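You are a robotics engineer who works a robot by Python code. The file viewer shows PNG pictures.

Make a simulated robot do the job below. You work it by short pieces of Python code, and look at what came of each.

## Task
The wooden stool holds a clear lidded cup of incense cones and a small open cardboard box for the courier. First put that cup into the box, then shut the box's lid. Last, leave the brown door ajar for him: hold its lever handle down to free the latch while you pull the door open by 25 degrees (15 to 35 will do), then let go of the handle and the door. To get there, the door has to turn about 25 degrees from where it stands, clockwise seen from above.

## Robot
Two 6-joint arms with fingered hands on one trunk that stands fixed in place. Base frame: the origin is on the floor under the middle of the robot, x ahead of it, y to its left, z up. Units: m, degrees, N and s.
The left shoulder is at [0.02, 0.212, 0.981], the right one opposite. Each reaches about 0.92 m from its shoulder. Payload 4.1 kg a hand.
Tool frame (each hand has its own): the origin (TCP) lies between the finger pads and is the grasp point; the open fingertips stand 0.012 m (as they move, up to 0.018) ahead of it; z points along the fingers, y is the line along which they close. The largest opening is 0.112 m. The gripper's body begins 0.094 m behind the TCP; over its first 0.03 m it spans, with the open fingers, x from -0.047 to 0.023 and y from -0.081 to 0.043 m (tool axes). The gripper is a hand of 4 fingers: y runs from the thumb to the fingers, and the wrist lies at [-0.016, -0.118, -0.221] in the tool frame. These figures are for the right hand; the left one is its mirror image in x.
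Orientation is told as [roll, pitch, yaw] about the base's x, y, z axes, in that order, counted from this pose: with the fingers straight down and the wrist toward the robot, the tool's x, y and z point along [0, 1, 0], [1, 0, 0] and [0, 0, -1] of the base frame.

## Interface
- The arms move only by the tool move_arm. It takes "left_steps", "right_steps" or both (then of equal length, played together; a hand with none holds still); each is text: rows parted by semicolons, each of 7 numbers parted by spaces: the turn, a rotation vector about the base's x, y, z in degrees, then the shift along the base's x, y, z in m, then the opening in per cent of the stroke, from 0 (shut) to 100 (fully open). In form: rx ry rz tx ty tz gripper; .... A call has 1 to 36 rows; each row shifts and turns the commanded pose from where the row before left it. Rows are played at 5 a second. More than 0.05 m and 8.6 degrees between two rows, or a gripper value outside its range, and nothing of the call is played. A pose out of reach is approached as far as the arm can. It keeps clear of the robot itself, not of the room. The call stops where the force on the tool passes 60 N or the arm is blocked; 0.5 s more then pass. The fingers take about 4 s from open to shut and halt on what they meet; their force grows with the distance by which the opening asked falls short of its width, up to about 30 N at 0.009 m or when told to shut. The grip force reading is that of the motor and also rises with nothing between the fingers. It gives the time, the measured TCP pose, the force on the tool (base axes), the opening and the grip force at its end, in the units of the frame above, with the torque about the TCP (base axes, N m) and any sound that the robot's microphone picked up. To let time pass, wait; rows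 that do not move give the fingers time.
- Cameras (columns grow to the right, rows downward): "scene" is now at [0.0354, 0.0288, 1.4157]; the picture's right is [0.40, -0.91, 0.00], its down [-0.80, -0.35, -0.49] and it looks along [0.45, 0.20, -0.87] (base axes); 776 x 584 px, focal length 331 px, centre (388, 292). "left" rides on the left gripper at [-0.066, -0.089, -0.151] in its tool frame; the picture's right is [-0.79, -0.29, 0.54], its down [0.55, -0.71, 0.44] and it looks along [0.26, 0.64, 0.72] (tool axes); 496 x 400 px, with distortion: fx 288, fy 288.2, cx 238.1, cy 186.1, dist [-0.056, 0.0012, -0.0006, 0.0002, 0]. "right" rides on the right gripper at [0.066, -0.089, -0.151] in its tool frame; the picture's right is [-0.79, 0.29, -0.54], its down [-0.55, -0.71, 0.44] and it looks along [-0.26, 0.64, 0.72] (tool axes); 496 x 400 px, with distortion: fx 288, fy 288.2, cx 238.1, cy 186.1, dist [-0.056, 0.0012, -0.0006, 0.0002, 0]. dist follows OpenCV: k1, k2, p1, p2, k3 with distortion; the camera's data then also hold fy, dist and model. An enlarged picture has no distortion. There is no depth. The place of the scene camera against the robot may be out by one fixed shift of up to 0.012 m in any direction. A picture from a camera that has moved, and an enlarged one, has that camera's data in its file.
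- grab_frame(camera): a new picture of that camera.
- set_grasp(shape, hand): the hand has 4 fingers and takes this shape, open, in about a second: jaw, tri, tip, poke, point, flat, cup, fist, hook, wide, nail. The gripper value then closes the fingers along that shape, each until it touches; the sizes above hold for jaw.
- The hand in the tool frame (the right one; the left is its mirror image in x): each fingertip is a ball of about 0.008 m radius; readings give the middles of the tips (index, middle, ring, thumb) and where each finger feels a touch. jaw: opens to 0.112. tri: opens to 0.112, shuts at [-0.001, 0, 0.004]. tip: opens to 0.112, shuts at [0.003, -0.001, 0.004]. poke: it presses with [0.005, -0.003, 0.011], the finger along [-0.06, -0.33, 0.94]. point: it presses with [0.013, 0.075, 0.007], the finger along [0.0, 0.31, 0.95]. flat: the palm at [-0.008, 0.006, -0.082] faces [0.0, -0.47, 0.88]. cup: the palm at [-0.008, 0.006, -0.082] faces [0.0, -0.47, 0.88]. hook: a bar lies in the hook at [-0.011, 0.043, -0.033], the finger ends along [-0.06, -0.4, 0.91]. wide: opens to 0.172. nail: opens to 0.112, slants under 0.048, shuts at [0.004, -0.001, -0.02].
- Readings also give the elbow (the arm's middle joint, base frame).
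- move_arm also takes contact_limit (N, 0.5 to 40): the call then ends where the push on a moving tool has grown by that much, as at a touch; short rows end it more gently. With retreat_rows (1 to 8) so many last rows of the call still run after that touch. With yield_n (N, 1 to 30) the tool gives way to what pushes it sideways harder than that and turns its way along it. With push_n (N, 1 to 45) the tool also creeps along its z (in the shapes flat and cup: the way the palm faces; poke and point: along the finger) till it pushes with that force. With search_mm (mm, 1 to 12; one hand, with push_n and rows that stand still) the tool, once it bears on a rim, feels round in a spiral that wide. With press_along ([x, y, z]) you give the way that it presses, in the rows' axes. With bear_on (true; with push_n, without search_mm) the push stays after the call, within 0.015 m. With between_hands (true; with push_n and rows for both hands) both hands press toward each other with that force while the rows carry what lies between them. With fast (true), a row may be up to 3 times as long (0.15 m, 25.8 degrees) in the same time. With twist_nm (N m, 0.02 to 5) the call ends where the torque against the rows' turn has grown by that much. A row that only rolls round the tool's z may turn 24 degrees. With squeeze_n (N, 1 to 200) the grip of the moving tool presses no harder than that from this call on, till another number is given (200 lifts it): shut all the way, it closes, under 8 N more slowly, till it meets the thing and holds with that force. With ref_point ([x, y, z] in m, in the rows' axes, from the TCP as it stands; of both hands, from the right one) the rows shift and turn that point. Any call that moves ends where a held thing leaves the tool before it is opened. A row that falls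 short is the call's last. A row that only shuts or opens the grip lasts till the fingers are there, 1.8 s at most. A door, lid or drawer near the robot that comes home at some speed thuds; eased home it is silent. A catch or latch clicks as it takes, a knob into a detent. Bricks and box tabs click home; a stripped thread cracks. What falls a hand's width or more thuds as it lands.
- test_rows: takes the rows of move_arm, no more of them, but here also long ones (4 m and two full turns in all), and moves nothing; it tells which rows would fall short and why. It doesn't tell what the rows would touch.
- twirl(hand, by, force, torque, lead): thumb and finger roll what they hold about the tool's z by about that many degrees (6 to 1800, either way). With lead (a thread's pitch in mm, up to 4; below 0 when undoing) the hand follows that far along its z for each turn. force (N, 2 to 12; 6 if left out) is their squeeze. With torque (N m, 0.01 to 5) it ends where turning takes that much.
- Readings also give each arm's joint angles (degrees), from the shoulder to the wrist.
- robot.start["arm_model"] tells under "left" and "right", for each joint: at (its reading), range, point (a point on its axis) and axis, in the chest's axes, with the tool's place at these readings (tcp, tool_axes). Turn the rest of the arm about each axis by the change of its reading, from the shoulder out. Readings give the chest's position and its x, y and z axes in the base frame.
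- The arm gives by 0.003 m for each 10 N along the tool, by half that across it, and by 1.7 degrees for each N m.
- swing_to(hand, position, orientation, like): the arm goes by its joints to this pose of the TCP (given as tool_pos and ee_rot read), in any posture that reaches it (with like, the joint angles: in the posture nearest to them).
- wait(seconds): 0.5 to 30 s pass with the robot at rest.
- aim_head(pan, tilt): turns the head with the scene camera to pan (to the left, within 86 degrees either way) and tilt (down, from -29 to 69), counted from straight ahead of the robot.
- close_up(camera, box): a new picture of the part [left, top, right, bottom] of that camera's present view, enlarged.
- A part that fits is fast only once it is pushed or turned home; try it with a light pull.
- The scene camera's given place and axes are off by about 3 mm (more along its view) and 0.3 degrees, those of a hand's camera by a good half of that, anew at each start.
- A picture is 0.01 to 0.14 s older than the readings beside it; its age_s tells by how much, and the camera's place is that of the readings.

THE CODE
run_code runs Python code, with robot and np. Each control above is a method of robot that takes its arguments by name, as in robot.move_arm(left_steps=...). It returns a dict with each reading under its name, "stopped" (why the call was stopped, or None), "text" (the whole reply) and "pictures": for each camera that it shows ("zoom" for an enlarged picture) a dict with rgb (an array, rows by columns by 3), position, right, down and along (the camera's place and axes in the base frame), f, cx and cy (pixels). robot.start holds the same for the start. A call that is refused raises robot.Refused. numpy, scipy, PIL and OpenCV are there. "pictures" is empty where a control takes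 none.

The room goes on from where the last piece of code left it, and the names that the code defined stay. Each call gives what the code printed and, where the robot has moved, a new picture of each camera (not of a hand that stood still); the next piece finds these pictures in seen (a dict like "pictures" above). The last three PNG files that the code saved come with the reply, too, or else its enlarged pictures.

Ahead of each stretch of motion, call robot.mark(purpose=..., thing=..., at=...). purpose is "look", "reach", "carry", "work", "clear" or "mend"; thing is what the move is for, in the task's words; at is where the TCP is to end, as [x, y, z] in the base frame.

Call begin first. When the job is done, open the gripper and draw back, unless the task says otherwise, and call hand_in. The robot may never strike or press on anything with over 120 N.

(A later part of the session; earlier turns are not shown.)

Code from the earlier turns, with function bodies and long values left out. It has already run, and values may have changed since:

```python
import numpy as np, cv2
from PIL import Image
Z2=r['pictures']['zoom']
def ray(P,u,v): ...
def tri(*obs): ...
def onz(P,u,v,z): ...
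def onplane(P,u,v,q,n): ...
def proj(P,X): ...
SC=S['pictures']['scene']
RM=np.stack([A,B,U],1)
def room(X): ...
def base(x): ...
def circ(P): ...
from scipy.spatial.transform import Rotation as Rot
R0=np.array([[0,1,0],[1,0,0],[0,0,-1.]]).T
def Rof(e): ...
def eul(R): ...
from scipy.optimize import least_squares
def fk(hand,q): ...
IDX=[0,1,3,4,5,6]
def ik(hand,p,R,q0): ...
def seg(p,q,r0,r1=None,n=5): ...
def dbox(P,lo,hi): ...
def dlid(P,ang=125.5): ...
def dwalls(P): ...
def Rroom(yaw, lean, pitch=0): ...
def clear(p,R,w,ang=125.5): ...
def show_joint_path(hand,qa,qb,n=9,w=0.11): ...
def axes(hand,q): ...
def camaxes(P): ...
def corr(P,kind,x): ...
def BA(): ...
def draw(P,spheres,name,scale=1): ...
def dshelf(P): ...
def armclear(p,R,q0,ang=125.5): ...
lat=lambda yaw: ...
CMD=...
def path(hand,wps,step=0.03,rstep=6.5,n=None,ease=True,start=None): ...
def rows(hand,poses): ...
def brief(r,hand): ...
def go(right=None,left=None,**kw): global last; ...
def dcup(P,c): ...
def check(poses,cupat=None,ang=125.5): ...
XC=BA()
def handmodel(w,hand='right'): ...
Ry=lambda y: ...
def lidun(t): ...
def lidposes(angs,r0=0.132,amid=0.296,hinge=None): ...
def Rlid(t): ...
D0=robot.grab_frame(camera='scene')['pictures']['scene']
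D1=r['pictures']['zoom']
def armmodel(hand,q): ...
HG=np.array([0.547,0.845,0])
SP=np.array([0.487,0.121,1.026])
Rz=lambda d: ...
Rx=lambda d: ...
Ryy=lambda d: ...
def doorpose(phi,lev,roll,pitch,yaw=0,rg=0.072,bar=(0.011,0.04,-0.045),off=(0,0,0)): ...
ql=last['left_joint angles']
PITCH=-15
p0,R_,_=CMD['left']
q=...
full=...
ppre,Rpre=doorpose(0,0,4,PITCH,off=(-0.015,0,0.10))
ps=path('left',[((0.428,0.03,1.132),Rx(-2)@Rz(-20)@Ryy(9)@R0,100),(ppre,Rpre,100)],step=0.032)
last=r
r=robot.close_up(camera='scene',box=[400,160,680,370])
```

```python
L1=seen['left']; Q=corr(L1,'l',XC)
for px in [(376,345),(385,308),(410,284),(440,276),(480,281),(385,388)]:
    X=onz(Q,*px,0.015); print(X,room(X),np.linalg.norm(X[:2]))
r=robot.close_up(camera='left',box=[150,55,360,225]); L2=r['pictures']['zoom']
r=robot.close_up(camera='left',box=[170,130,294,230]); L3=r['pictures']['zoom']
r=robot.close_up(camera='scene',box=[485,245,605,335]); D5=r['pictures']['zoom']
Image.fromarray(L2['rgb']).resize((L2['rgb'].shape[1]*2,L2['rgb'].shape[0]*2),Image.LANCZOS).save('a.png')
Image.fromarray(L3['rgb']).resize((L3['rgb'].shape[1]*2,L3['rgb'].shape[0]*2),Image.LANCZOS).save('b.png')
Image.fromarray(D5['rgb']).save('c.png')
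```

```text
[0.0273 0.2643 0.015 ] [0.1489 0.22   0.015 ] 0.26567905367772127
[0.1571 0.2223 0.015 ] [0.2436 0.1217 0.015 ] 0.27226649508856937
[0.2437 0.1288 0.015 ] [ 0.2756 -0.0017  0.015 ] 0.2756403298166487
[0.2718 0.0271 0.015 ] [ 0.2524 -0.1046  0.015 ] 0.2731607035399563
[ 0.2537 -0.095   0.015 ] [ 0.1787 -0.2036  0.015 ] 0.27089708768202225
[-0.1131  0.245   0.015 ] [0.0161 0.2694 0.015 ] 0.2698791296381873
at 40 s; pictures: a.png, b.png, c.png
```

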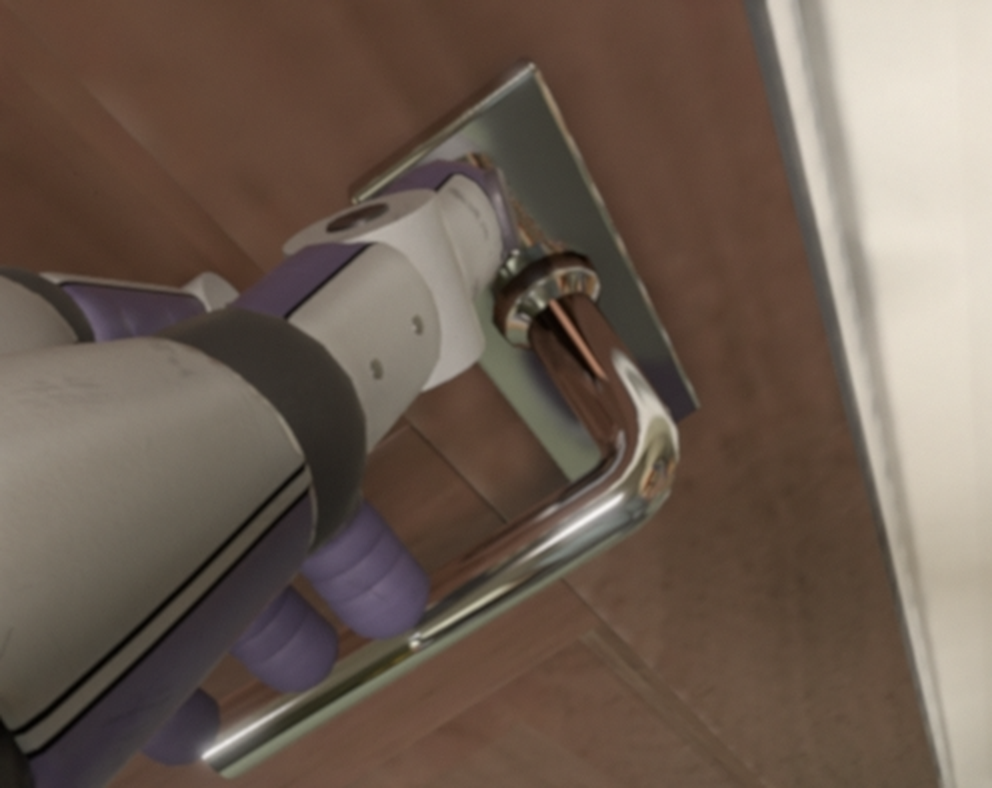

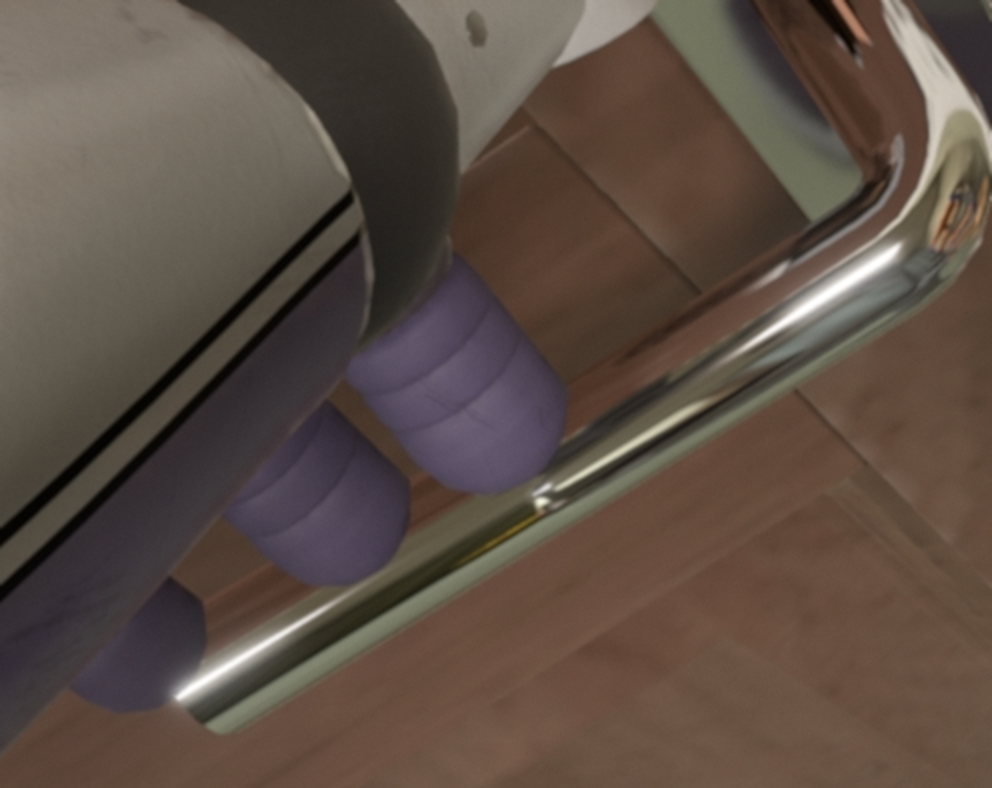

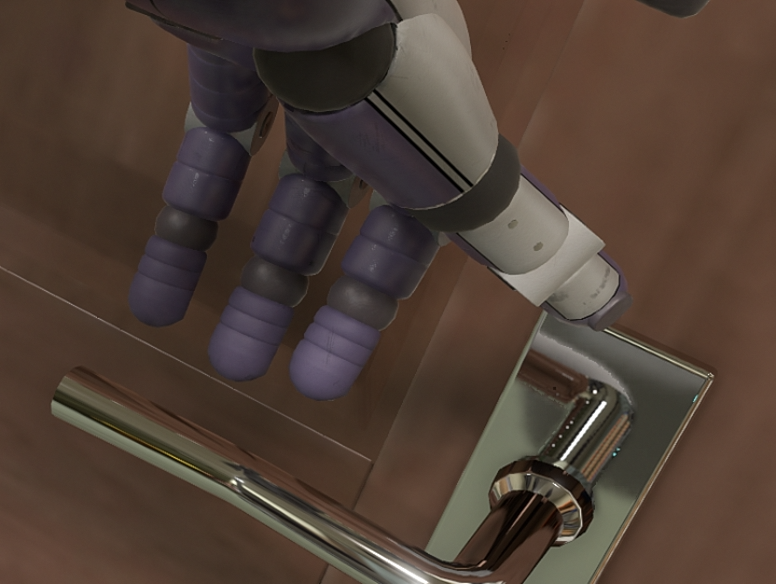

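```python
Q2,Q3,Qb,Q5,Qa=corr(L2,'l',XC),corr(L3,'l',XC),corr(D1,'s',XC),corr(D5,'s',XC),corr(Z2,'s',XC)
h=lambda u,v:((u-0.5)/2,(v-0.5)/2)
for nme,o in [('plate TR',[(Qb,686,167),(Q2,*h(531,68)),(Qa,432,134)]),('plate BR',[(Qb,492,502),(Q2,*h(697,408)),(Qa,505,441)]),('plate TL',[(Qb,536,98),(Q2,*h(353,198)),(Qa,319,137)]),('rail corner',[(Qb,372,245),(Q3,*h(537,121)),(Qa,317,315)]),('lever end',[(Qb,90,181),(Q3,*h(203,690)),(Qa,92,387)]),('kink',[(Qb,253,262),(Q3,*h(537,490)),(Qa,229,374)]),('collar',[(Qb,527,286),(Q2,*h(549,303)),(Qa,413,278)])]:
    X,e=tri(*o); print(nme,room(X),e)
Rl=Rof(last['left_ee_rot']);pl=np.array(last['left_tool_pos'])
for t in last['left_fingertips']: print(t,proj(Q5,pl+Rl@t),proj(Q3,pl+Rl@t)*2)
for nme,o in [('index tip',[(Q5,321,369),(Q3,*h(487,410))]),('middle tip',[(Q5,238,351),(Q3,*h(336,510))]),('ring tip',[(Q5,157,298),(Q3,*h(137,642))])]:
    X,e=tri(*o); print(nme,(X-pl)@Rl,e)
for nme,px,x in [('idx tip',(321,369),-0.0107),('idx DIP',(363,300),-0.0115),('idx PIP',(405,210),-0.012),('mid tip',(238,351),0.0107),('mid DIP',(275,280),0.011),('mid PIP',(314,178),0.011),('ring tip',(157,298),0.0328),('ring DIP',(186,226),0.0335),('ring PIP',(222,130),0.034)]:
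    print(nme,(onplane(Q5,*px,pl+Rl[:,0]*x,Rl[:,0])-pl)@Rl)
print('bar dia',50/Qb['f']*((base([0.487,0.18,1.026])-Qb['position'])@Qb['along']))
```

```text
plate TR [0.5495 0.1031 1.0779] [0.0015, 0.0012, 0.0004]
plate BR [0.5474 0.1029 0.9323] [0.0015, 0.0011, 0.0004]
plate TL [0.5474 0.1426 1.0799] [0.0011, 0.0012, 0.0004]
rail corner [0.5502 0.1655 1.002 ] [0.0005, 0.0003, 0.0002]
lever end [0.4946 0.2367 1.021 ] [0.0009, 0.0003, 0.0008]
kink [0.4885 0.1829 1.0295] [0.0019, 0.0008, 0.0012]
collar [0.5428 0.1223 1.0224] [0.0014, 0.0012, 0.0007]
[-0.0107, 0.0465, -0.0084] [317.5827 366.1783] [487.7938 407.8654]
[0.0107, 0.0553, 0.001] [235.8256 352.0906] [344.5411 510.6376]
[0.0328, 0.0515, -0.0052] [155.0813 298.3327] [139.8073 637.0738]
[-0.0523, 0.0561, -0.0473] [572.889  283.4805] [ 599.9487 -221.1858]
index tip [-0.011   0.0466 -0.0082] [0.0006, 0.0006]
middle tip [0.0108 0.0554 0.0004] [0.0005, 0.0005]
ring tip [ 0.0322  0.0501 -0.0063] [0.0003, 0.0003]
idx tip [-0.0107  0.0503 -0.0064]
idx DIP [-0.0115  0.0602 -0.0228]
idx PIP [-0.012   0.0636 -0.0464]
mid tip [0.0107 0.0566 0.0011]
mid DIP [ 0.011   0.0664 -0.0162]
mid PIP [ 0.011   0.0672 -0.0442]
ring tip [ 0.0328  0.0527 -0.005 ]
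ring DIP [ 0.0335  0.0579 -0.0238]
ring PIP [ 0.034   0.0615 -0.0492]
bar dia 0.01450279630809705
at 40 s; pictures: none, as the robot has not moved
```

```python
print([room(onz(Q,*p,1.0225)) for Q,p in [(Q3,h(537,490)),(Q3,h(203,690)),(Q3,h(760,330)),(Qb,(253,262)),(Qb,(90,181))]])
SP=np.array([0.4935,0.1225,1.0225]); AD=0.552
def hookmodel():
    L=[]
    for x,mcp,pip,dip,tip in [(-0.0115,(0.026,-0.073),(0.063,-0.047),(0.058,-0.024),(0.0465,-0.0084)),(0.011,(0.03,-0.071),(0.069,-0.044),(0.066,-0.017),(0.0553,0.001)),(0.0335,(0.025,-0.074),(0.062,-0.049),(0.059,-0.024),(0.0515,-0.0052))]:
        L+=seg([x,*mcp],[x,*pip],0.010,0.010,7)+[[x,*pip,0.012]]+seg([x,*pip],[x,*dip],0.009,n=5)+seg([x,*dip],[x,*tip],0.008,n=5)
    L+=seg([-0.0523,0.0561,-0.0473],[-0.034,0.012,-0.073],0.0085,0.012,8)+seg([-0.034,0.012,-0.073],[-0.005,-0.03,-0.1],0.013,0.02)
    for x in (0.034,0.013,-0.008): L+=seg([x,0.022,-0.082],[x,-0.04,-0.122],0.017,0.019,7)
    L+=seg([0.016,-0.058,-0.141],[0.016,-0.118,-0.221],0.034,0.045)+[[-0.068,-0.095,-0.158,0.02]]
    return np.array(L)
HK=hookmodel()
def dseg(P,p,q):
    d=q-p; t=np.clip((P-p)@d/(d@d),0,1); return np.linalg.norm(P-p-np.outer(t,d),axis=1)
def hookclear(p,R,phi=0,lev=0):
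    P=p+HK[:,:3]@R.T; P=HG+(P-HG)@Rz(phi).T
    dl=np.minimum(dseg(P,SP,SP+Rx(-lev)@[0.002,0.115,0]),dseg(P,SP,SP+[0.05,0,0]))-0.008-HK[:,3]
    return dl.min(),int(dl.argmin()),(AD-P[:,0]-HK[:,3]).min()
def checkL(poses,phi=0,lev=0):
    q=last['left_joint angles']
    for i,(p,R,g) in enumerate(poses):
        ph=phi[i] if np.ndim(phi) else phi; lv=lev[i] if np.ndim(lev) else lev
        q,e=ik('left',base(p),RM@R,q); c=hookclear(p,R,ph,lv); M=armmodel('left',q); PM=HG+(room(M[:,:3])-HG)@Rz(ph).T
        print(i,p.round(3),q[IDX].round(0),'e%.3f'%e,'lever %.1f (%d) door %.1f arm-door %.0f'%(c[0]*1000,c[1],c[2]*1000,1000*(AD-PM[:,0]-M[:,3]).min()))
BAR=(0.011,0.041,-0.031); RG=0.072
def dp(phi,lev,roll,pitch,off=(0,0,0),g=100,bar=None): return (*doorpose(phi,lev,roll,pitch,rg=RG,bar=bar or BAR,off=off),g)
ps=path('left',[dp(0,0,8,3,(0.012,0,0.052)),dp(0,0,10,3,(0.0135,0,0.024)),dp(0,0,10,-1,(0.009,0,0.010)),dp(0,0,10,-7,(0.002,0,0.0))],step=0.012,rstep=4)
checkL(ps); print(robot.test_rows(left_steps=rows('left',ps))['text'])
```

```text
[array([0.4923, 0.1853, 1.0225]), array([0.4942, 0.2361, 1.0225]), array([0.4941, 0.1518, 1.0225]), array([0.4955, 0.1828, 1.0225]), array([0.4924, 0.2351, 1.0225])]
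0 [0.427 0.18  1.091] [ -9. -20. 120. -33.  63.  45.] e0.000 lever 39.1 (35) door 35.1 arm-door 135
1 [0.435 0.18  1.086] [ -8. -20. 122. -35.  60.  46.] e0.000 lever 35.1 (35) door 29.1 arm-door 136
2 [0.442 0.18  1.08 ] [ -7. -21. 125. -37.  55.  47.] e0.000 lever 31.4 (35) door 22.7 arm-door 139
3 [0.45  0.18  1.073] [ -5. -22. 128. -40.  50.  50.] e0.000 lever 28.3 (35) door 16.7 arm-door 143
4 [0.457 0.179 1.065] [ -3. -22. 132. -44.  45.  53.] e0.000 lever 25.7 (35) door 11.8 arm-door 148
5 [0.462 0.179 1.057] [ -1. -23. 135. -49.  39.  56.] e0.000 lever 23.1 (35) door 8.6 arm-door 154
6 [0.466 0.179 1.047] [  2. -24. 139. -54.  33.  61.] e0.000 lever 18.9 (53) door 7.2 arm-door 160
7 [0.467 0.179 1.037] [  5. -24. 143. -60.  27.  65.] e0.000 lever 12.9 (53) door 7.4 arm-door 164
8 [0.467 0.178 1.025] [  9. -23. 145. -64.  22.  69.] e0.000 lever 8.2 (53) door 7.0 arm-door 165
9 [0.468 0.178 1.015] [ 11. -22. 145. -63.  20.  67.] e0.000 lever 4.1 (17) door 5.6 arm-door 159
10 [0.463 0.178 1.006] [ 10. -21. 144. -56.  22.  62.] e0.000 lever 0.1 (17) door 8.3 arm-door 153
11 [0.458 0.179 1.002] [  9. -20. 142. -49.  25.  56.] e0.000 lever 0.2 (16) door 10.9 arm-door 147
12 [0.454 0.179 1.   ] [  8. -19. 141. -44.  28.  51.] e0.000 lever 0.4 (15) door 13.2 arm-door 142
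13 [0.451 0.179 0.999] [  8. -19. 139. -40.  30.  48.] e0.000 lever -0.1 (15) door 15.1 arm-door 138
every row is in reach
left fingertips at the last pose, as now bent (base frame): [[0.359, 0.385, 1.004], [0.356, 0.406, 0.99], [0.342, 0.424, 0.993], [0.388, 0.361, 1.048]]
at 40 s; pictures: scene
```

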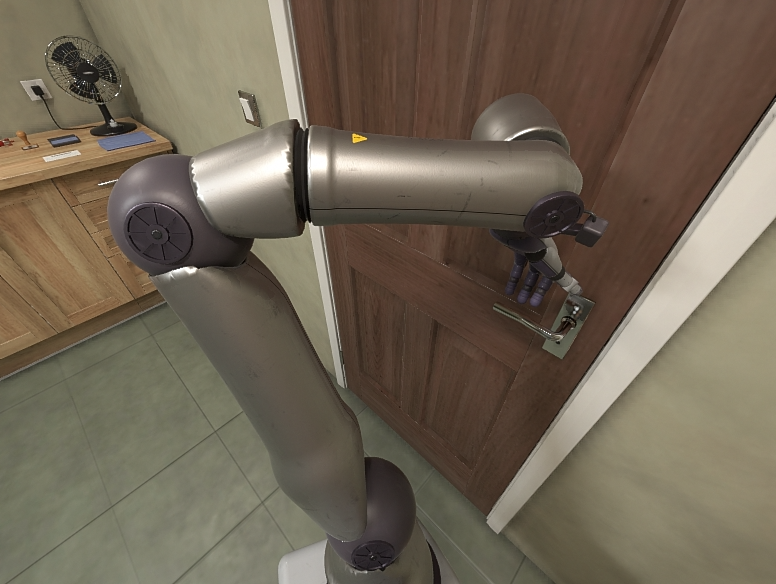

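```python
ps=path('left',[dp(0,0,8,0,(0.013,0,0.052)),dp(0,0,10,1,(0.016,0,0.024)),dp(0,0,10,-2,(0.0125,0,0.009)),dp(0,0,10,-7,(0.0045,0,-0.001))],step=0.014,rstep=4)
checkL(ps)
r=go(left=ps)
r=robot.close_up(camera='scene',box=[470,245,620,358]); D6=r['pictures']['zoom']
r=robot.close_up(camera='left',box=[60,0,360,240]); L4=r['pictures']['zoom']
```

```text
0 [0.428 0.18  1.09 ] [ -9. -20. 121. -33.  63.  45.] e0.000 lever 38.3 (35) door 34.4 arm-door 134
1 [0.436 0.18  1.084] [ -7. -20. 122. -35.  59.  46.] e0.000 lever 33.4 (35) door 27.2 arm-door 135
2 [0.445 0.18  1.077] [ -6. -21. 125. -37.  54.  47.] e0.000 lever 28.7 (35) door 19.9 arm-door 137
3 [0.454 0.18  1.069] [ -4. -21. 128. -40.  48.  49.] e0.000 lever 24.8 (35) door 13.4 arm-door 141
4 [0.46  0.179 1.059] [ -1. -22. 132. -44.  42.  52.] e0.000 lever 21.4 (35) door 8.5 arm-door 145
5 [0.465 0.179 1.048] [  1. -22. 136. -48.  35.  56.] e0.000 lever 17.2 (53) door 5.8 arm-door 150
6 [0.467 0.179 1.036] [  5. -22. 140. -53.  29.  59.] e0.000 lever 11.6 (53) door 4.6 arm-door 154
7 [0.469 0.178 1.023] [  8. -22. 142. -56.  24.  61.] e0.000 lever 7.9 (17) door 3.3 arm-door 153
8 [0.468 0.178 1.011] [  9. -20. 143. -54.  23.  60.] e0.000 lever 3.9 (17) door 3.3 arm-door 148
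9 [0.463 0.179 1.003] [  9. -19. 142. -49.  25.  55.] e0.000 lever 3.1 (17) door 6.2 arm-door 143
10 [0.458 0.179 0.999] [  8. -19. 140. -44.  27.  51.] e0.000 lever 3.4 (16) door 9.4 arm-door 139
11 [0.454 0.179 0.998] [  8. -18. 139. -40.  29.  48.] e0.000 lever 2.4 (15) door 12.6 arm-door 136
t 42.8 stopped None | tcp [0.4525 0.1789 0.9989] eul [-10.1   6.8  -1.3] F [ 0.6 -0.3  0.6] T [-0.    0.04  0.  ] w 0.0403 grip 0.0
    left_shape: hook
    left_fingertips: [[-0.0105, 0.0457, -0.0072], [0.0106, 0.0508, -0.0015], [0.0332, 0.0453, -0.0058], [-0.0543, 0.0538, -0.0462]]
    left_touch: [-, -, [0.0339, 0.0456, -0.0287], -]
    left_joint angles: [7.6, -18.7, 0.0, 139.3, -40.6, 29.4, 48.1]
    left_elbow: [-0.0635, 0.3262, 1.3258]
    left joints allow a turn about the tool's z of: [0.0, -140.0]
at 43 s; pictures: scene, left, 098_zoom.png, 099_zoom.png
```

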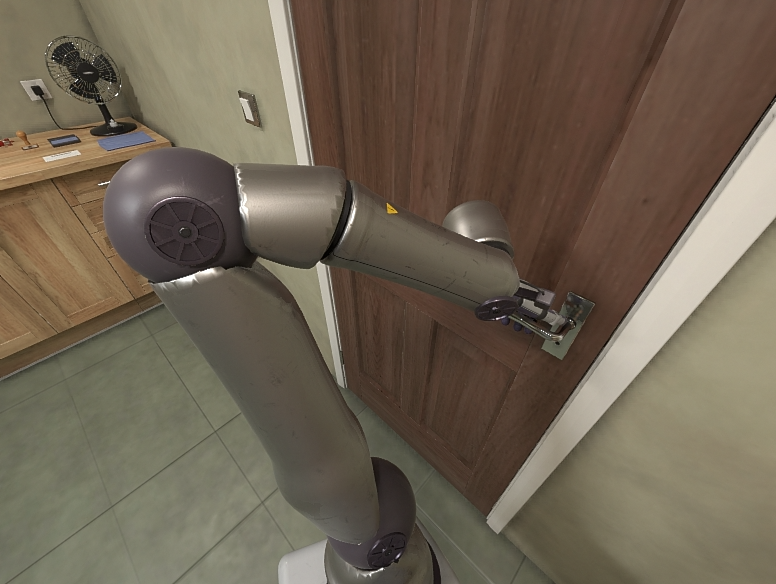

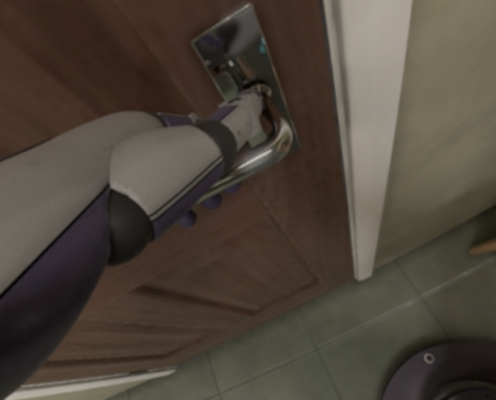

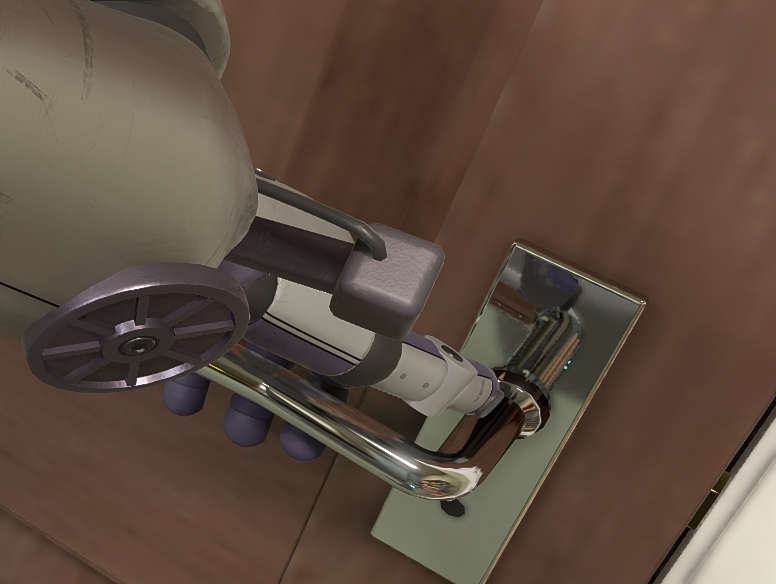

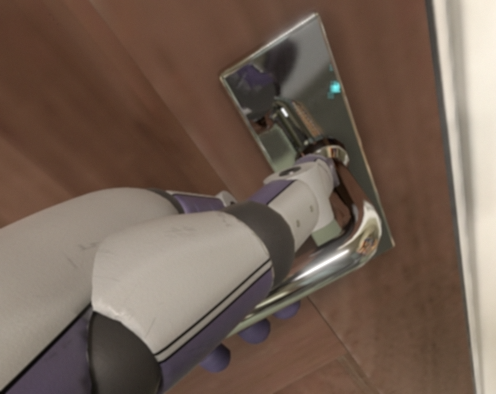

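```python
BAR=(0.011,0.038,-0.036)
levs=[0,2,5,8,11,14,17,20,23,26]
ps=[dp(0,l,l+10-l*0.04,-7-l*0.06) for l in levs]
rest=[dp(0,l,l+10-l*0.04,-9) for l in (32,38,44)]+[dp(f,44,52,-9) for f in (3,6,9,12,15,18,21)]+[dp(21,l,l+10,-9) for l in (35,25,15,5)]
checkL(ps+rest,phi=[0]*13+[3,6,9,12,15,18,21]+[21]*4,lev=levs+[32,38,44]+[44]*7+[35,25,15,5])
tt=robot.test_rows(left_steps=rows('left',ps+rest))['text']; print(tt)
if tt.startswith('every row'):
    robot.mark(purpose='work',thing='lever handle of the brown door',at=[float(x) for x in base(dp(0,38,46,-9)[0])])
    r=go(left=ps,contact_limit=25)
    r=robot.close_up(camera='scene',box=[450,255,620,383]); D6=r['pictures']['zoom']
    r=robot.close_up(camera='left',box=[100,0,440,274]); L4=r['pictures']['zoom']
```

```text
0 [0.451 0.178 0.994] [  8. -18. 140. -41.  28.  49.] e0.000 lever 1.9 (40) door 14.8 arm-door 138
1 [0.451 0.177 0.992] [ 10. -18. 140. -37.  27.  45.] e0.000 lever 2.0 (40) door 14.7 arm-door 138
2 [0.451 0.176 0.989] [ 11. -18. 139. -30.  25.  39.] e0.000 lever 2.0 (40) door 14.7 arm-door 139
3 [0.451 0.174 0.987] [ 13. -17. 138. -22.  23.  31.] e0.000 lever 2.1 (40) door 14.7 arm-door 140
4 [0.451 0.172 0.984] [ 16. -17. 136. -12.  23.  21.] e0.000 lever 2.1 (40) door 14.7 arm-door 142
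5 [0.451 0.17  0.981] [ 18. -16. 134.  -1.  23.  10.] e0.000 lever 2.2 (40) door 14.7 arm-door 145
6 [0.451 0.168 0.979] [ 22. -14. 132.  10.  24.  -1.] e0.000 lever 2.2 (40) door 14.7 arm-door 148
7 [0.451 0.166 0.977] [ 25. -13. 130.  21.  26. -12.] e0.000 lever 2.2 (40) door 14.7 arm-door 138
8 [0.451 0.163 0.975] [ 29. -12. 128.  30.  29. -22.] e0.000 lever 2.3 (40) door 14.7 arm-door 127
9 [0.451 0.161 0.973] [ 33. -10. 127.  38.  32. -30.] e0.000 lever 2.3 (40) door 14.7 arm-door 119
10 [0.45  0.156 0.969] [ 39.  -7. 125.  49.  38. -42.] e0.000 lever 2.4 (40) door 14.6 arm-door 106
11 [0.45  0.15  0.966] [ 45.  -4. 125.  58.  44. -51.] e0.000 lever 2.5 (40) door 14.6 arm-door 100
12 [0.45  0.144 0.963] [ 49.  -1. 125.  64.  50. -58.] e0.000 lever 2.6 (40) door 14.6 arm-door 95
13 [0.414 0.15  0.963] [ 53.  -3. 128.  61.  54. -61.] e0.000 lever 2.7 (40) door 14.6 arm-door 94
14 [0.378 0.158 0.963] [ 58.  -5. 131.  58.  59. -64.] e0.000 lever 2.7 (40) door 14.6 arm-door 92
15 [0.342 0.168 0.963] [ 63.  -7. 133.  54.  64. -68.] e0.000 lever 2.7 (40) door 14.6 arm-door 90
16 [0.307 0.18  0.963] [ 70.  -8. 135.  50.  69. -73.] e0.000 lever 2.7 (40) door 14.6 arm-door 89
17 [0.272 0.193 0.963] [ 76.  -8. 135.  45.  74. -78.] e0.000 lever 2.7 (40) door 14.6 arm-door 87
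18 [0.239 0.208 0.963] [ 83.  -8. 136.  40.  79. -84.] e0.000 lever 2.7 (40) door 14.6 arm-door 86
19 [0.206 0.225 0.963] [ 90.  -7. 135.  34.  82. -89.] e0.000 lever 2.7 (40) door 14.6 arm-door 86
20 [0.209 0.233 0.968] [ 89. -12. 134.  34.  81. -89.] e0.000 lever 2.0 (40) door 14.6 arm-door 86
21 [0.212 0.242 0.974] [ 88. -20. 134.  33.  78. -88.] e0.000 lever 2.0 (40) door 14.6 arm-door 86
22 [0.215 0.249 0.982] [ 86. -28. 135.  32.  75. -86.] e0.000 lever 2.0 (40) door 14.6 arm-door 86
23 [0.217 0.255 0.99 ] [ 80. -37. 136.  30.  70. -82.] e0.000 lever 2.0 (40) door 14.6 arm-door 87
every row is in reach
left fingertips at the last pose, as now bent (base frame): [[0.118, 0.324, 0.995], [0.12, 0.343, 0.981], [0.112, 0.365, 0.981], [0.135, 0.293, 1.041]]
t 45.2 stopped None | tcp [0.4524 0.1609 0.9743] eul [-35.1   6.7  -4.9] F [1.  0.  1.7] T [ 0.08 -0.06 -0.06] w 0.0403 grip 0.0
    left_shape: hook
    left_fingertips: [[-0.0105, 0.0457, -0.0072], [0.0106, 0.0508, -0.0015], [0.0332, 0.0453, -0.0058], [-0.0543, 0.0538, -0.0462]]
    left_touch: [-, -, [0.0359, 0.0412, -0.0645], -]
    left_joint angles: [32.7, -10.5, 0.0, 126.7, 37.5, 31.8, -29.8]
    left_elbow: [-0.0064, 0.3233, 1.335]
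    left joints allow a turn about the tool's z of: [160.0, 0.0]
at 45 s; pictures: scene, left, 103_zoom.png, 104_zoom.png
```

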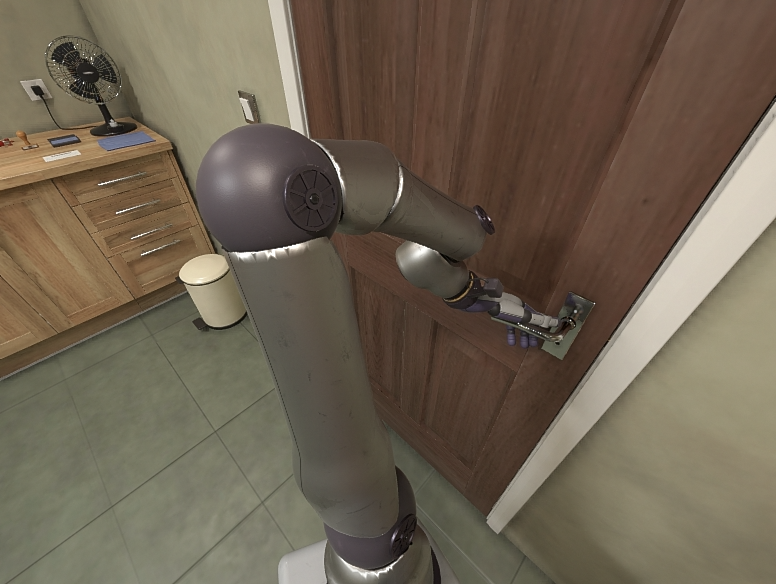

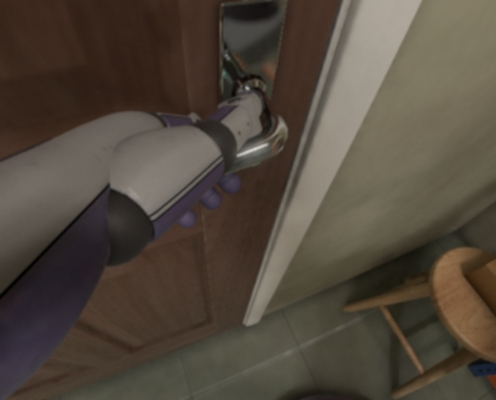

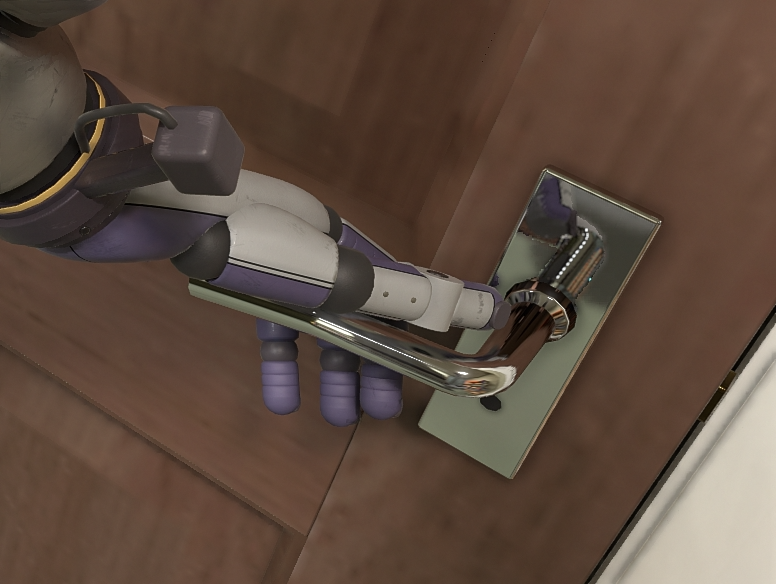

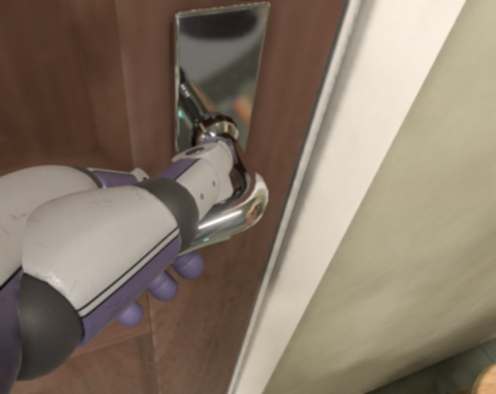

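```python
def levang(Q,u,v,phi=0):
    n=base(Rz(-phi)@[1,0,0]); q=base(HG+Rz(-phi)@(SP-HG)); X=room(onplane(Q,u,v,q,n)); X=HG+Rz(phi)@(X-HG)-SP
    return round(np.degrees(np.arctan2(-X[2],X[1])),1),round(np.hypot(X[1],X[2]),4)
Q=corr(D6,'s',XC); print(levang(Q,195,280),levang(Q,370,335),levang(Q,430,364))
p,R_,_=CMD['left']; P=p+HK[:,:3]@R_.T
print('thumb gap',(np.minimum(dseg(P,SP,SP+Rx(-14)@[0.002,0.115,0]),dseg(P,SP,SP+[0.05,0,0]))-0.008-HK[:,3])[54:64])
hs=[28,31,34,37,40,43,45,47,49,51,53,55,57,59,61]
ps=[dp(0,l,l+9,-8.6) for l in hs]
rest=[dp(f,57,66,-8.6) for f in (3,6,9,12,15,18,21)]
checkL(ps[::3]+rest,phi=[0]*5+[3,6,9,12,15,18,21],lev=hs[::3]+[57]*7)
tt=robot.test_rows(left_steps=rows('left',ps+rest))['text']; print(tt)
```

```text
(np.float64(14.5), np.float64(0.1149)) (np.float64(11.0), np.float64(0.0415)) (np.float64(18.8), np.float64(0.0187))
thumb gap [0.0047 0.0063 0.0061 0.0077 0.0106 0.0146 0.0192 0.0242 0.0232 0.0308]
0 [0.451 0.159 0.971] [ 35.  -9. 126.  42.  34. -35.] e0.000 lever 2.3 (40) door 14.7 arm-door 114
1 [0.451 0.151 0.966] [ 45.  -5. 125.  57.  43. -51.] e0.000 lever 2.3 (40) door 14.7 arm-door 101
2 [0.451 0.143 0.963] [ 50.   0. 125.  66.  51. -60.] e0.000 lever 2.3 (40) door 14.7 arm-door 96
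3 [0.451 0.136 0.961] [ 54.   4. 126.  70.  57. -65.] e0.000 lever 2.3 (40) door 14.7 arm-door 93
4 [0.451 0.13  0.96 ] [ 56.   8. 126.  74.  62. -69.] e0.000 lever 2.3 (40) door 14.7 arm-door 92
5 [0.413 0.136 0.96 ] [ 60.   6. 129.  70.  65. -71.] e0.000 lever 2.3 (40) door 14.7 arm-door 91
6 [0.376 0.144 0.96 ] [ 64.   5. 132.  65.  69. -74.] e0.000 lever 2.3 (40) door 14.7 arm-door 90
7 [0.34  0.154 0.96 ] [ 69.   4. 134.  60.  73. -77.] e0.000 lever 2.3 (40) door 14.7 arm-door 89
8 [0.304 0.166 0.96 ] [ 74.   3. 136.  54.  76. -80.] e0.000 lever 2.3 (40) door 14.7 arm-door 89
9 [0.269 0.179 0.96 ] [ 79.   3. 136.  48.  80. -83.] e0.000 lever 2.3 (40) door 14.7 arm-door 88
10 [0.234 0.195 0.96 ] [ 85.   3. 136.  41.  83. -86.] e0.000 lever 2.3 (40) door 14.7 arm-door 88
11 [0.201 0.212 0.96 ] [ 90.   4. 136.  35.  85. -90.] e0.000 lever 2.3 (40) door 14.7 arm-door 88
every row is in reach
left fingertips at the last pose, as now bent (base frame): [[0.123, 0.285, 0.971], [0.127, 0.287, 0.948], [0.12, 0.301, 0.93], [0.134, 0.302, 1.025]]
at 45 s; pictures: scene
```

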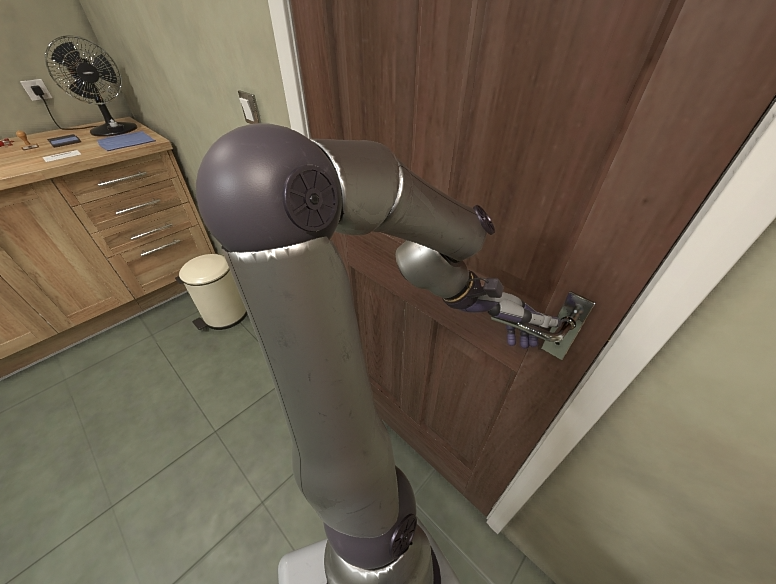

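```python
r=go(left=ps,contact_limit=8)
r=robot.close_up(camera='scene',box=[450,265,620,393]); D6=r['pictures']['zoom']
r=robot.close_up(camera='left',box=[100,0,440,274]); L4=r['pictures']['zoom']
```

```text
t 48.6 stopped None | tcp [0.4522 0.1277 0.9609] eul [-69.5   2.4  -7.9] F [1.2 1.5 3.7] T [ 0.3  -0.21 -0.01] w 0.0403 grip 0.1
    left_shape: hook
    left_fingertips: [[-0.0105, 0.0457, -0.0072], [0.0103, 0.0522, -0.0003], [0.0332, 0.0453, -0.0058], [-0.0543, 0.0538, -0.0462]]
    left_touch: [-, [0.0106, 0.0804, -0.048], [0.0359, 0.0299, -0.0777], -]
    left_joint angles: [57.6, 10.2, 0.0, 126.5, 76.0, 65.2, -71.5]
    left_elbow: [0.0724, 0.4176, 1.2899]
    left joints allow a turn about the tool's z of: [110.0, -190.0]
at 49 s; pictures: scene, left, 109_zoom.png, 110_zoom.png
```

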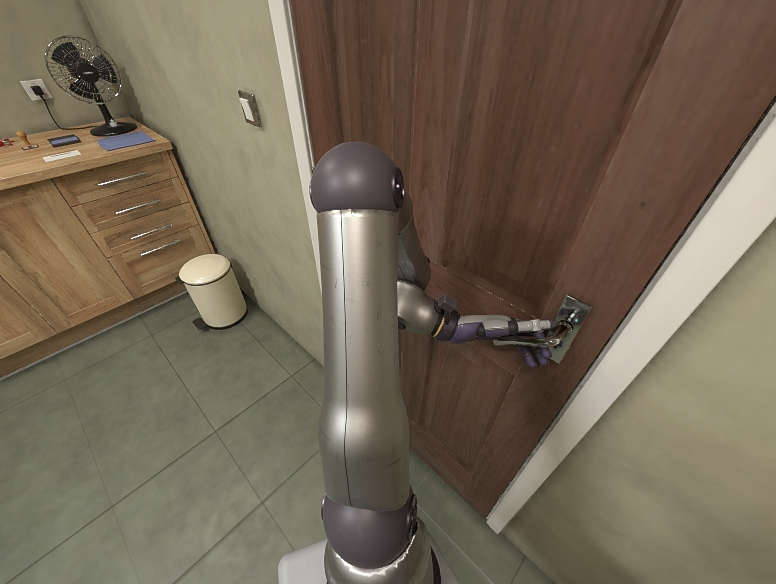

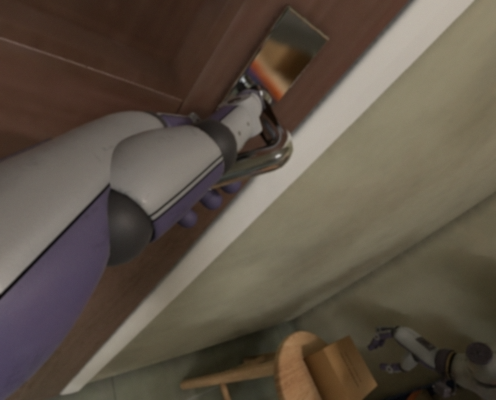

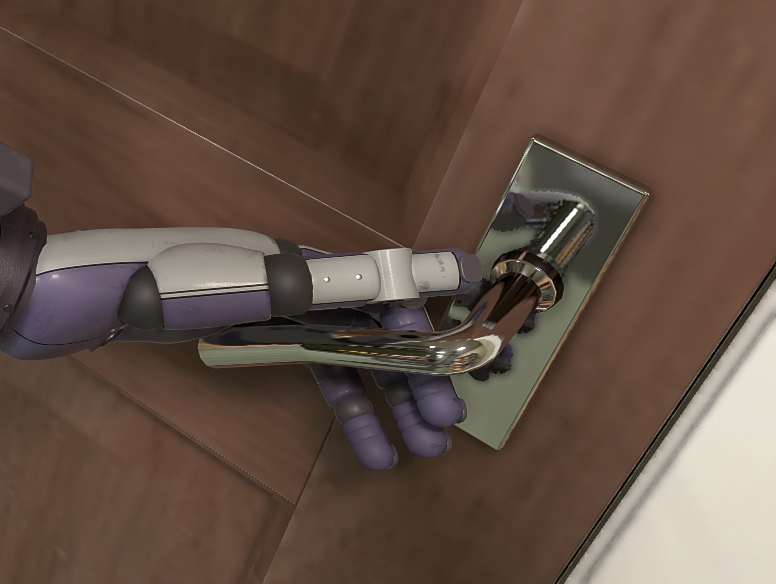

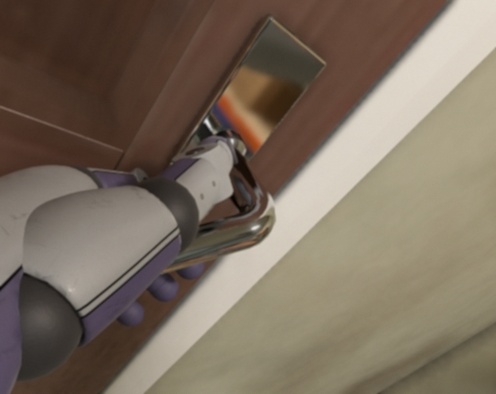

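```python
PL={'TL':np.array([0.547,0.1414,1.0799]),'TR':np.array([0.547,0.1014,1.0801]),'BR':np.array([0.547,0.1014,0.9328])}
def doorang(Q,obs):
    f=lambda x:np.concatenate([proj(Q,base(HG+Rz(-x[0])@(PL[k]-HG)))-np.array(v) for k,v in obs.items()])
    s=least_squares(f,[5.]); return s.x[0],np.abs(s.fun).max()
Q=corr(D6,'s',XC); ph,e=doorang(Q,{'TL':(533,139),'TR':(646,194),'BR':(497,450)}); print(ph,e,levang(Q,204,345,ph))
p0,R_,_=CMD['left']
def swung(f): return (HG+Rz(-f)@(p0-HG),Rz(-f)@R_,100)
s=np.linspace(0,1,31)[1:]; fs=19.7*(3*s*s-2*s**3)
ps=[swung(f) for f in fs]
checkL(ps[2::3],phi=fs[2::3]+ph,lev=38)
print(robot.test_rows(left_steps=rows('left',ps))['text'])
Qs=corr(D0,'s',XC)
print('chest corner',room(tri((corr(SC,'s',XC),243,484),(Qs,326,543))[0]))
for z in (0.75,0.8,0.83): print([room(onz(corr(SC,'s',XC),*px,z)).round(3) for px in [(330,395),(300,392)]],room(onz(Qs,458,583,z)).round(3),room(onz(Qs,432,540,z)).round(3))
print('back corner',tri((corr(SC,'s',XC),221,524),(Qs,280,559)))
```

```text
1.1060395373661362 1.6270617909617044 (np.float64(38.7), np.float64(0.1133))
0 [0.444 0.126 0.96 ] [ 58.  11. 127.  75.  66. -72.] e0.000 lever -23.5 (67) door 1.4 arm-door 82
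1 [0.425 0.129 0.96 ] [ 60.  10. 129.  73.  67. -73.] e0.000 lever -23.5 (67) door 1.4 arm-door 81
2 [0.397 0.135 0.96 ] [ 63.   9. 131.  70.  70. -74.] e0.000 lever -23.5 (67) door 1.4 arm-door 81
3 [0.364 0.142 0.96 ] [ 66.   8. 133.  65.  73. -77.] e0.000 lever -23.5 (67) door 1.4 arm-door 80
4 [0.329 0.153 0.96 ] [ 71.   7. 135.  59.  76. -79.] e0.000 lever -23.5 (67) door 1.4 arm-door 80
5 [0.294 0.165 0.96 ] [ 76.   6. 136.  53.  79. -82.] e0.000 lever -23.5 (67) door 1.4 arm-door 79
6 [0.262 0.177 0.96 ] [ 81.   6. 137.  47.  81. -84.] e0.000 lever -23.5 (67) door 1.4 arm-door 79
7 [0.237 0.189 0.96 ] [ 85.   7. 137.  43.  83. -87.] e0.000 lever -23.5 (67) door 1.4 arm-door 79
8 [0.22  0.197 0.96 ] [ 87.   7. 137.  39.  84. -88.] e0.000 lever -23.5 (67) door 1.4 arm-door 79
9 [0.214 0.2   0.96 ] [ 88.   7. 137.  38.  85. -89.] e0.000 lever -23.5 (67) door 1.4 arm-door 79
every row is in reach
left fingertips at the last pose, as now bent (base frame): [[0.14, 0.283, 0.971], [0.144, 0.283, 0.947], [0.137, 0.296, 0.929], [0.149, 0.304, 1.024]]
chest corner [0.0588 0.213  0.8704]
[array([0.197, 0.108, 0.75 ]), array([0.208, 0.167, 0.75 ])] [0.181 0.051 0.75 ] [0.196 0.116 0.75 ]
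[array([0.186, 0.1  , 0.8  ]), array([0.196, 0.155, 0.8  ])] [0.171 0.053 0.8  ] [0.185 0.113 0.8  ]
[array([0.18 , 0.096, 0.83 ]), array([0.189, 0.148, 0.83 ])] [0.165 0.054 0.83 ] [0.178 0.111 0.83 ]
back corner (array([-0.1229,  0.237 ,  0.7959]), [0.0003, 0.0003])
at 49 s; pictures: scene
```

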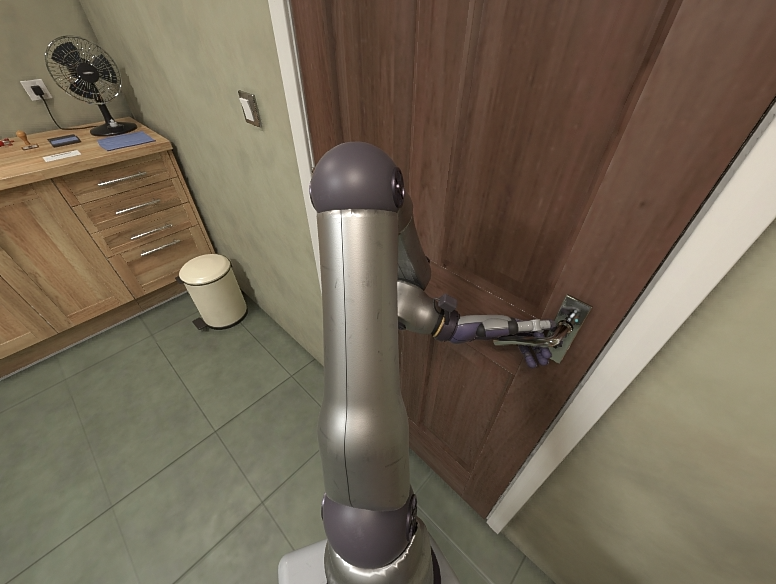

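```python
robot.mark(purpose='work',thing='brown door',at=[float(x) for x in base(swung(20)[0])])
s=np.linspace(0,1,23)[1:]; fs=15.5*(3*s*s-2*s**3)
r=go(left=[swung(f) for f in fs])
r=robot.close_up(camera='scene',box=[340,330,560,496]); D7=r['pictures']['zoom']
r=robot.close_up(camera='scene',box=[380,460,545,584]); D8=r['pictures']['zoom']
```

```text
t 53.3 stopped None | tcp [0.2616 0.1787 0.9607] eul [-69.8   2.7 -23.6] F [0.4 1.8 2.5] T [ 0.19 -0.22 -0.11] w 0.0397 grip 0.1
    left_shape: hook
    left_fingertips: [[-0.0105, 0.0457, -0.0072], [0.0111, 0.0502, -0.001], [0.0319, 0.0436, -0.0056], [-0.0543, 0.0538, -0.0462]]
    left_touch: [-, [0.0115, 0.0811, -0.0479], [0.0359, 0.03, -0.0775], -]
    left_joint angles: [81.3, 5.8, 0.0, 137.0, 47.0, 81.5, -84.8]
    left_elbow: [0.0323, 0.4054, 1.3019]
    left joints allow a turn about the tool's z of: [80.0, -210.0]
at 53 s; pictures: scene, left, 115_zoom.png, 116_zoom.png
```

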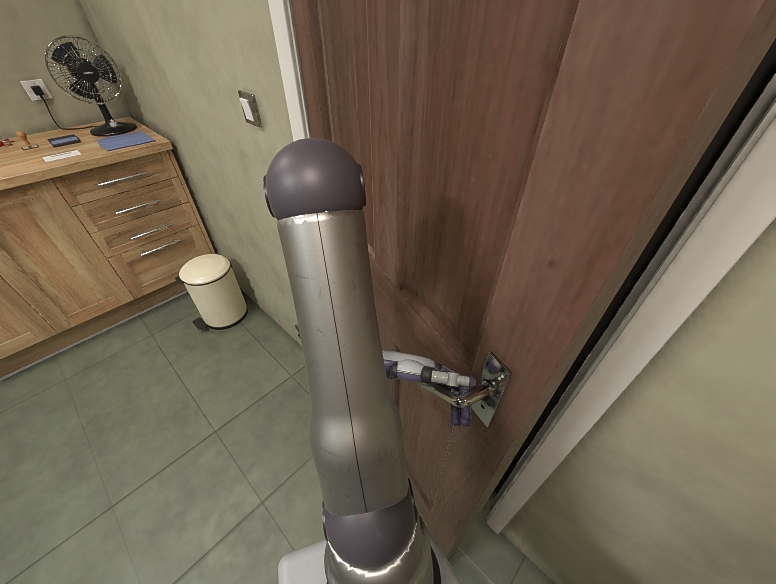

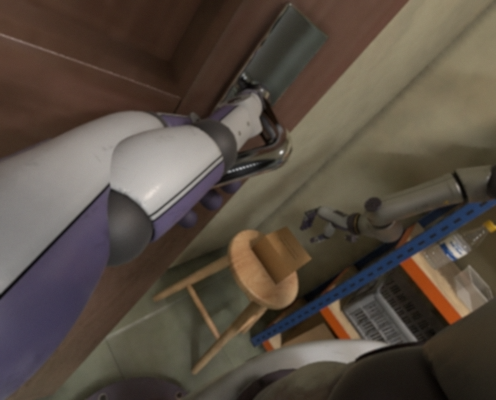

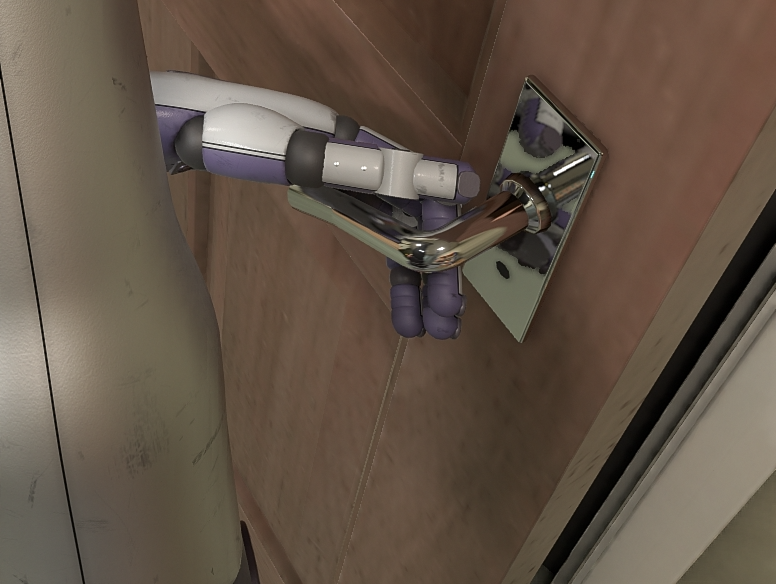

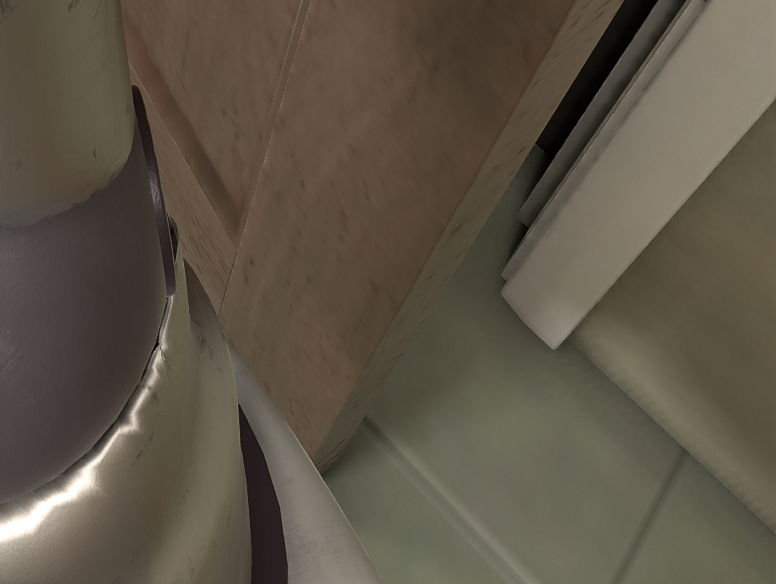

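```python
Q=corr(D7,'s',XC); ph,e=doorang(Q,{'TL':(527,78),'TR':(599,153),'BR':(520,343)}); print(ph,e,levang(Q,297,194,ph))
r=robot.close_up(camera='left',box=[0,280,200,400]); L5=r['pictures']['zoom']
c,rr,e=circ([room(onz(corr(L1,'l',XC),*px,0.02)) for px in [(376,345),(385,308),(410,284),(440,276),(480,281),(385,388)]]); print(c,rr,e)
for f in (16.6,19,20,21,22,23):
    X=HG+Rz(-f)@(np.array([0.553,0.06,0.008])-HG); print(f,X,np.linalg.norm(X[:2]-c)-rr,proj(corr(L5,'l',XC),base(X)))
```

```text
16.73931782241813 1.621815816103549 (np.float64(40.6), np.float64(0.1082))
[ 0.0063 -0.0005] 0.26710966149199744 0.002345150814977417
16.6 [0.3285 0.091  0.008 ] 0.06781314759650325 [144.3026 353.5065]
19 [0.2971 0.1008 0.008 ] 0.04083408062584826 [143.3552 386.8595]
20 [0.2842 0.1053 0.008 ] 0.030199334388762544 [142.5272 401.3733]
21 [0.2713 0.11   0.008 ] 0.019985347619758564 [141.4322 416.2734]
22 [0.2585 0.1149 0.008 ] 0.010241888403429156 [140.0609 431.5768]
23 [0.2458 0.1201 0.008 ] 0.001023380484376335 [138.4038 447.3019]
at 53 s; pictures: 118_zoom.png
```

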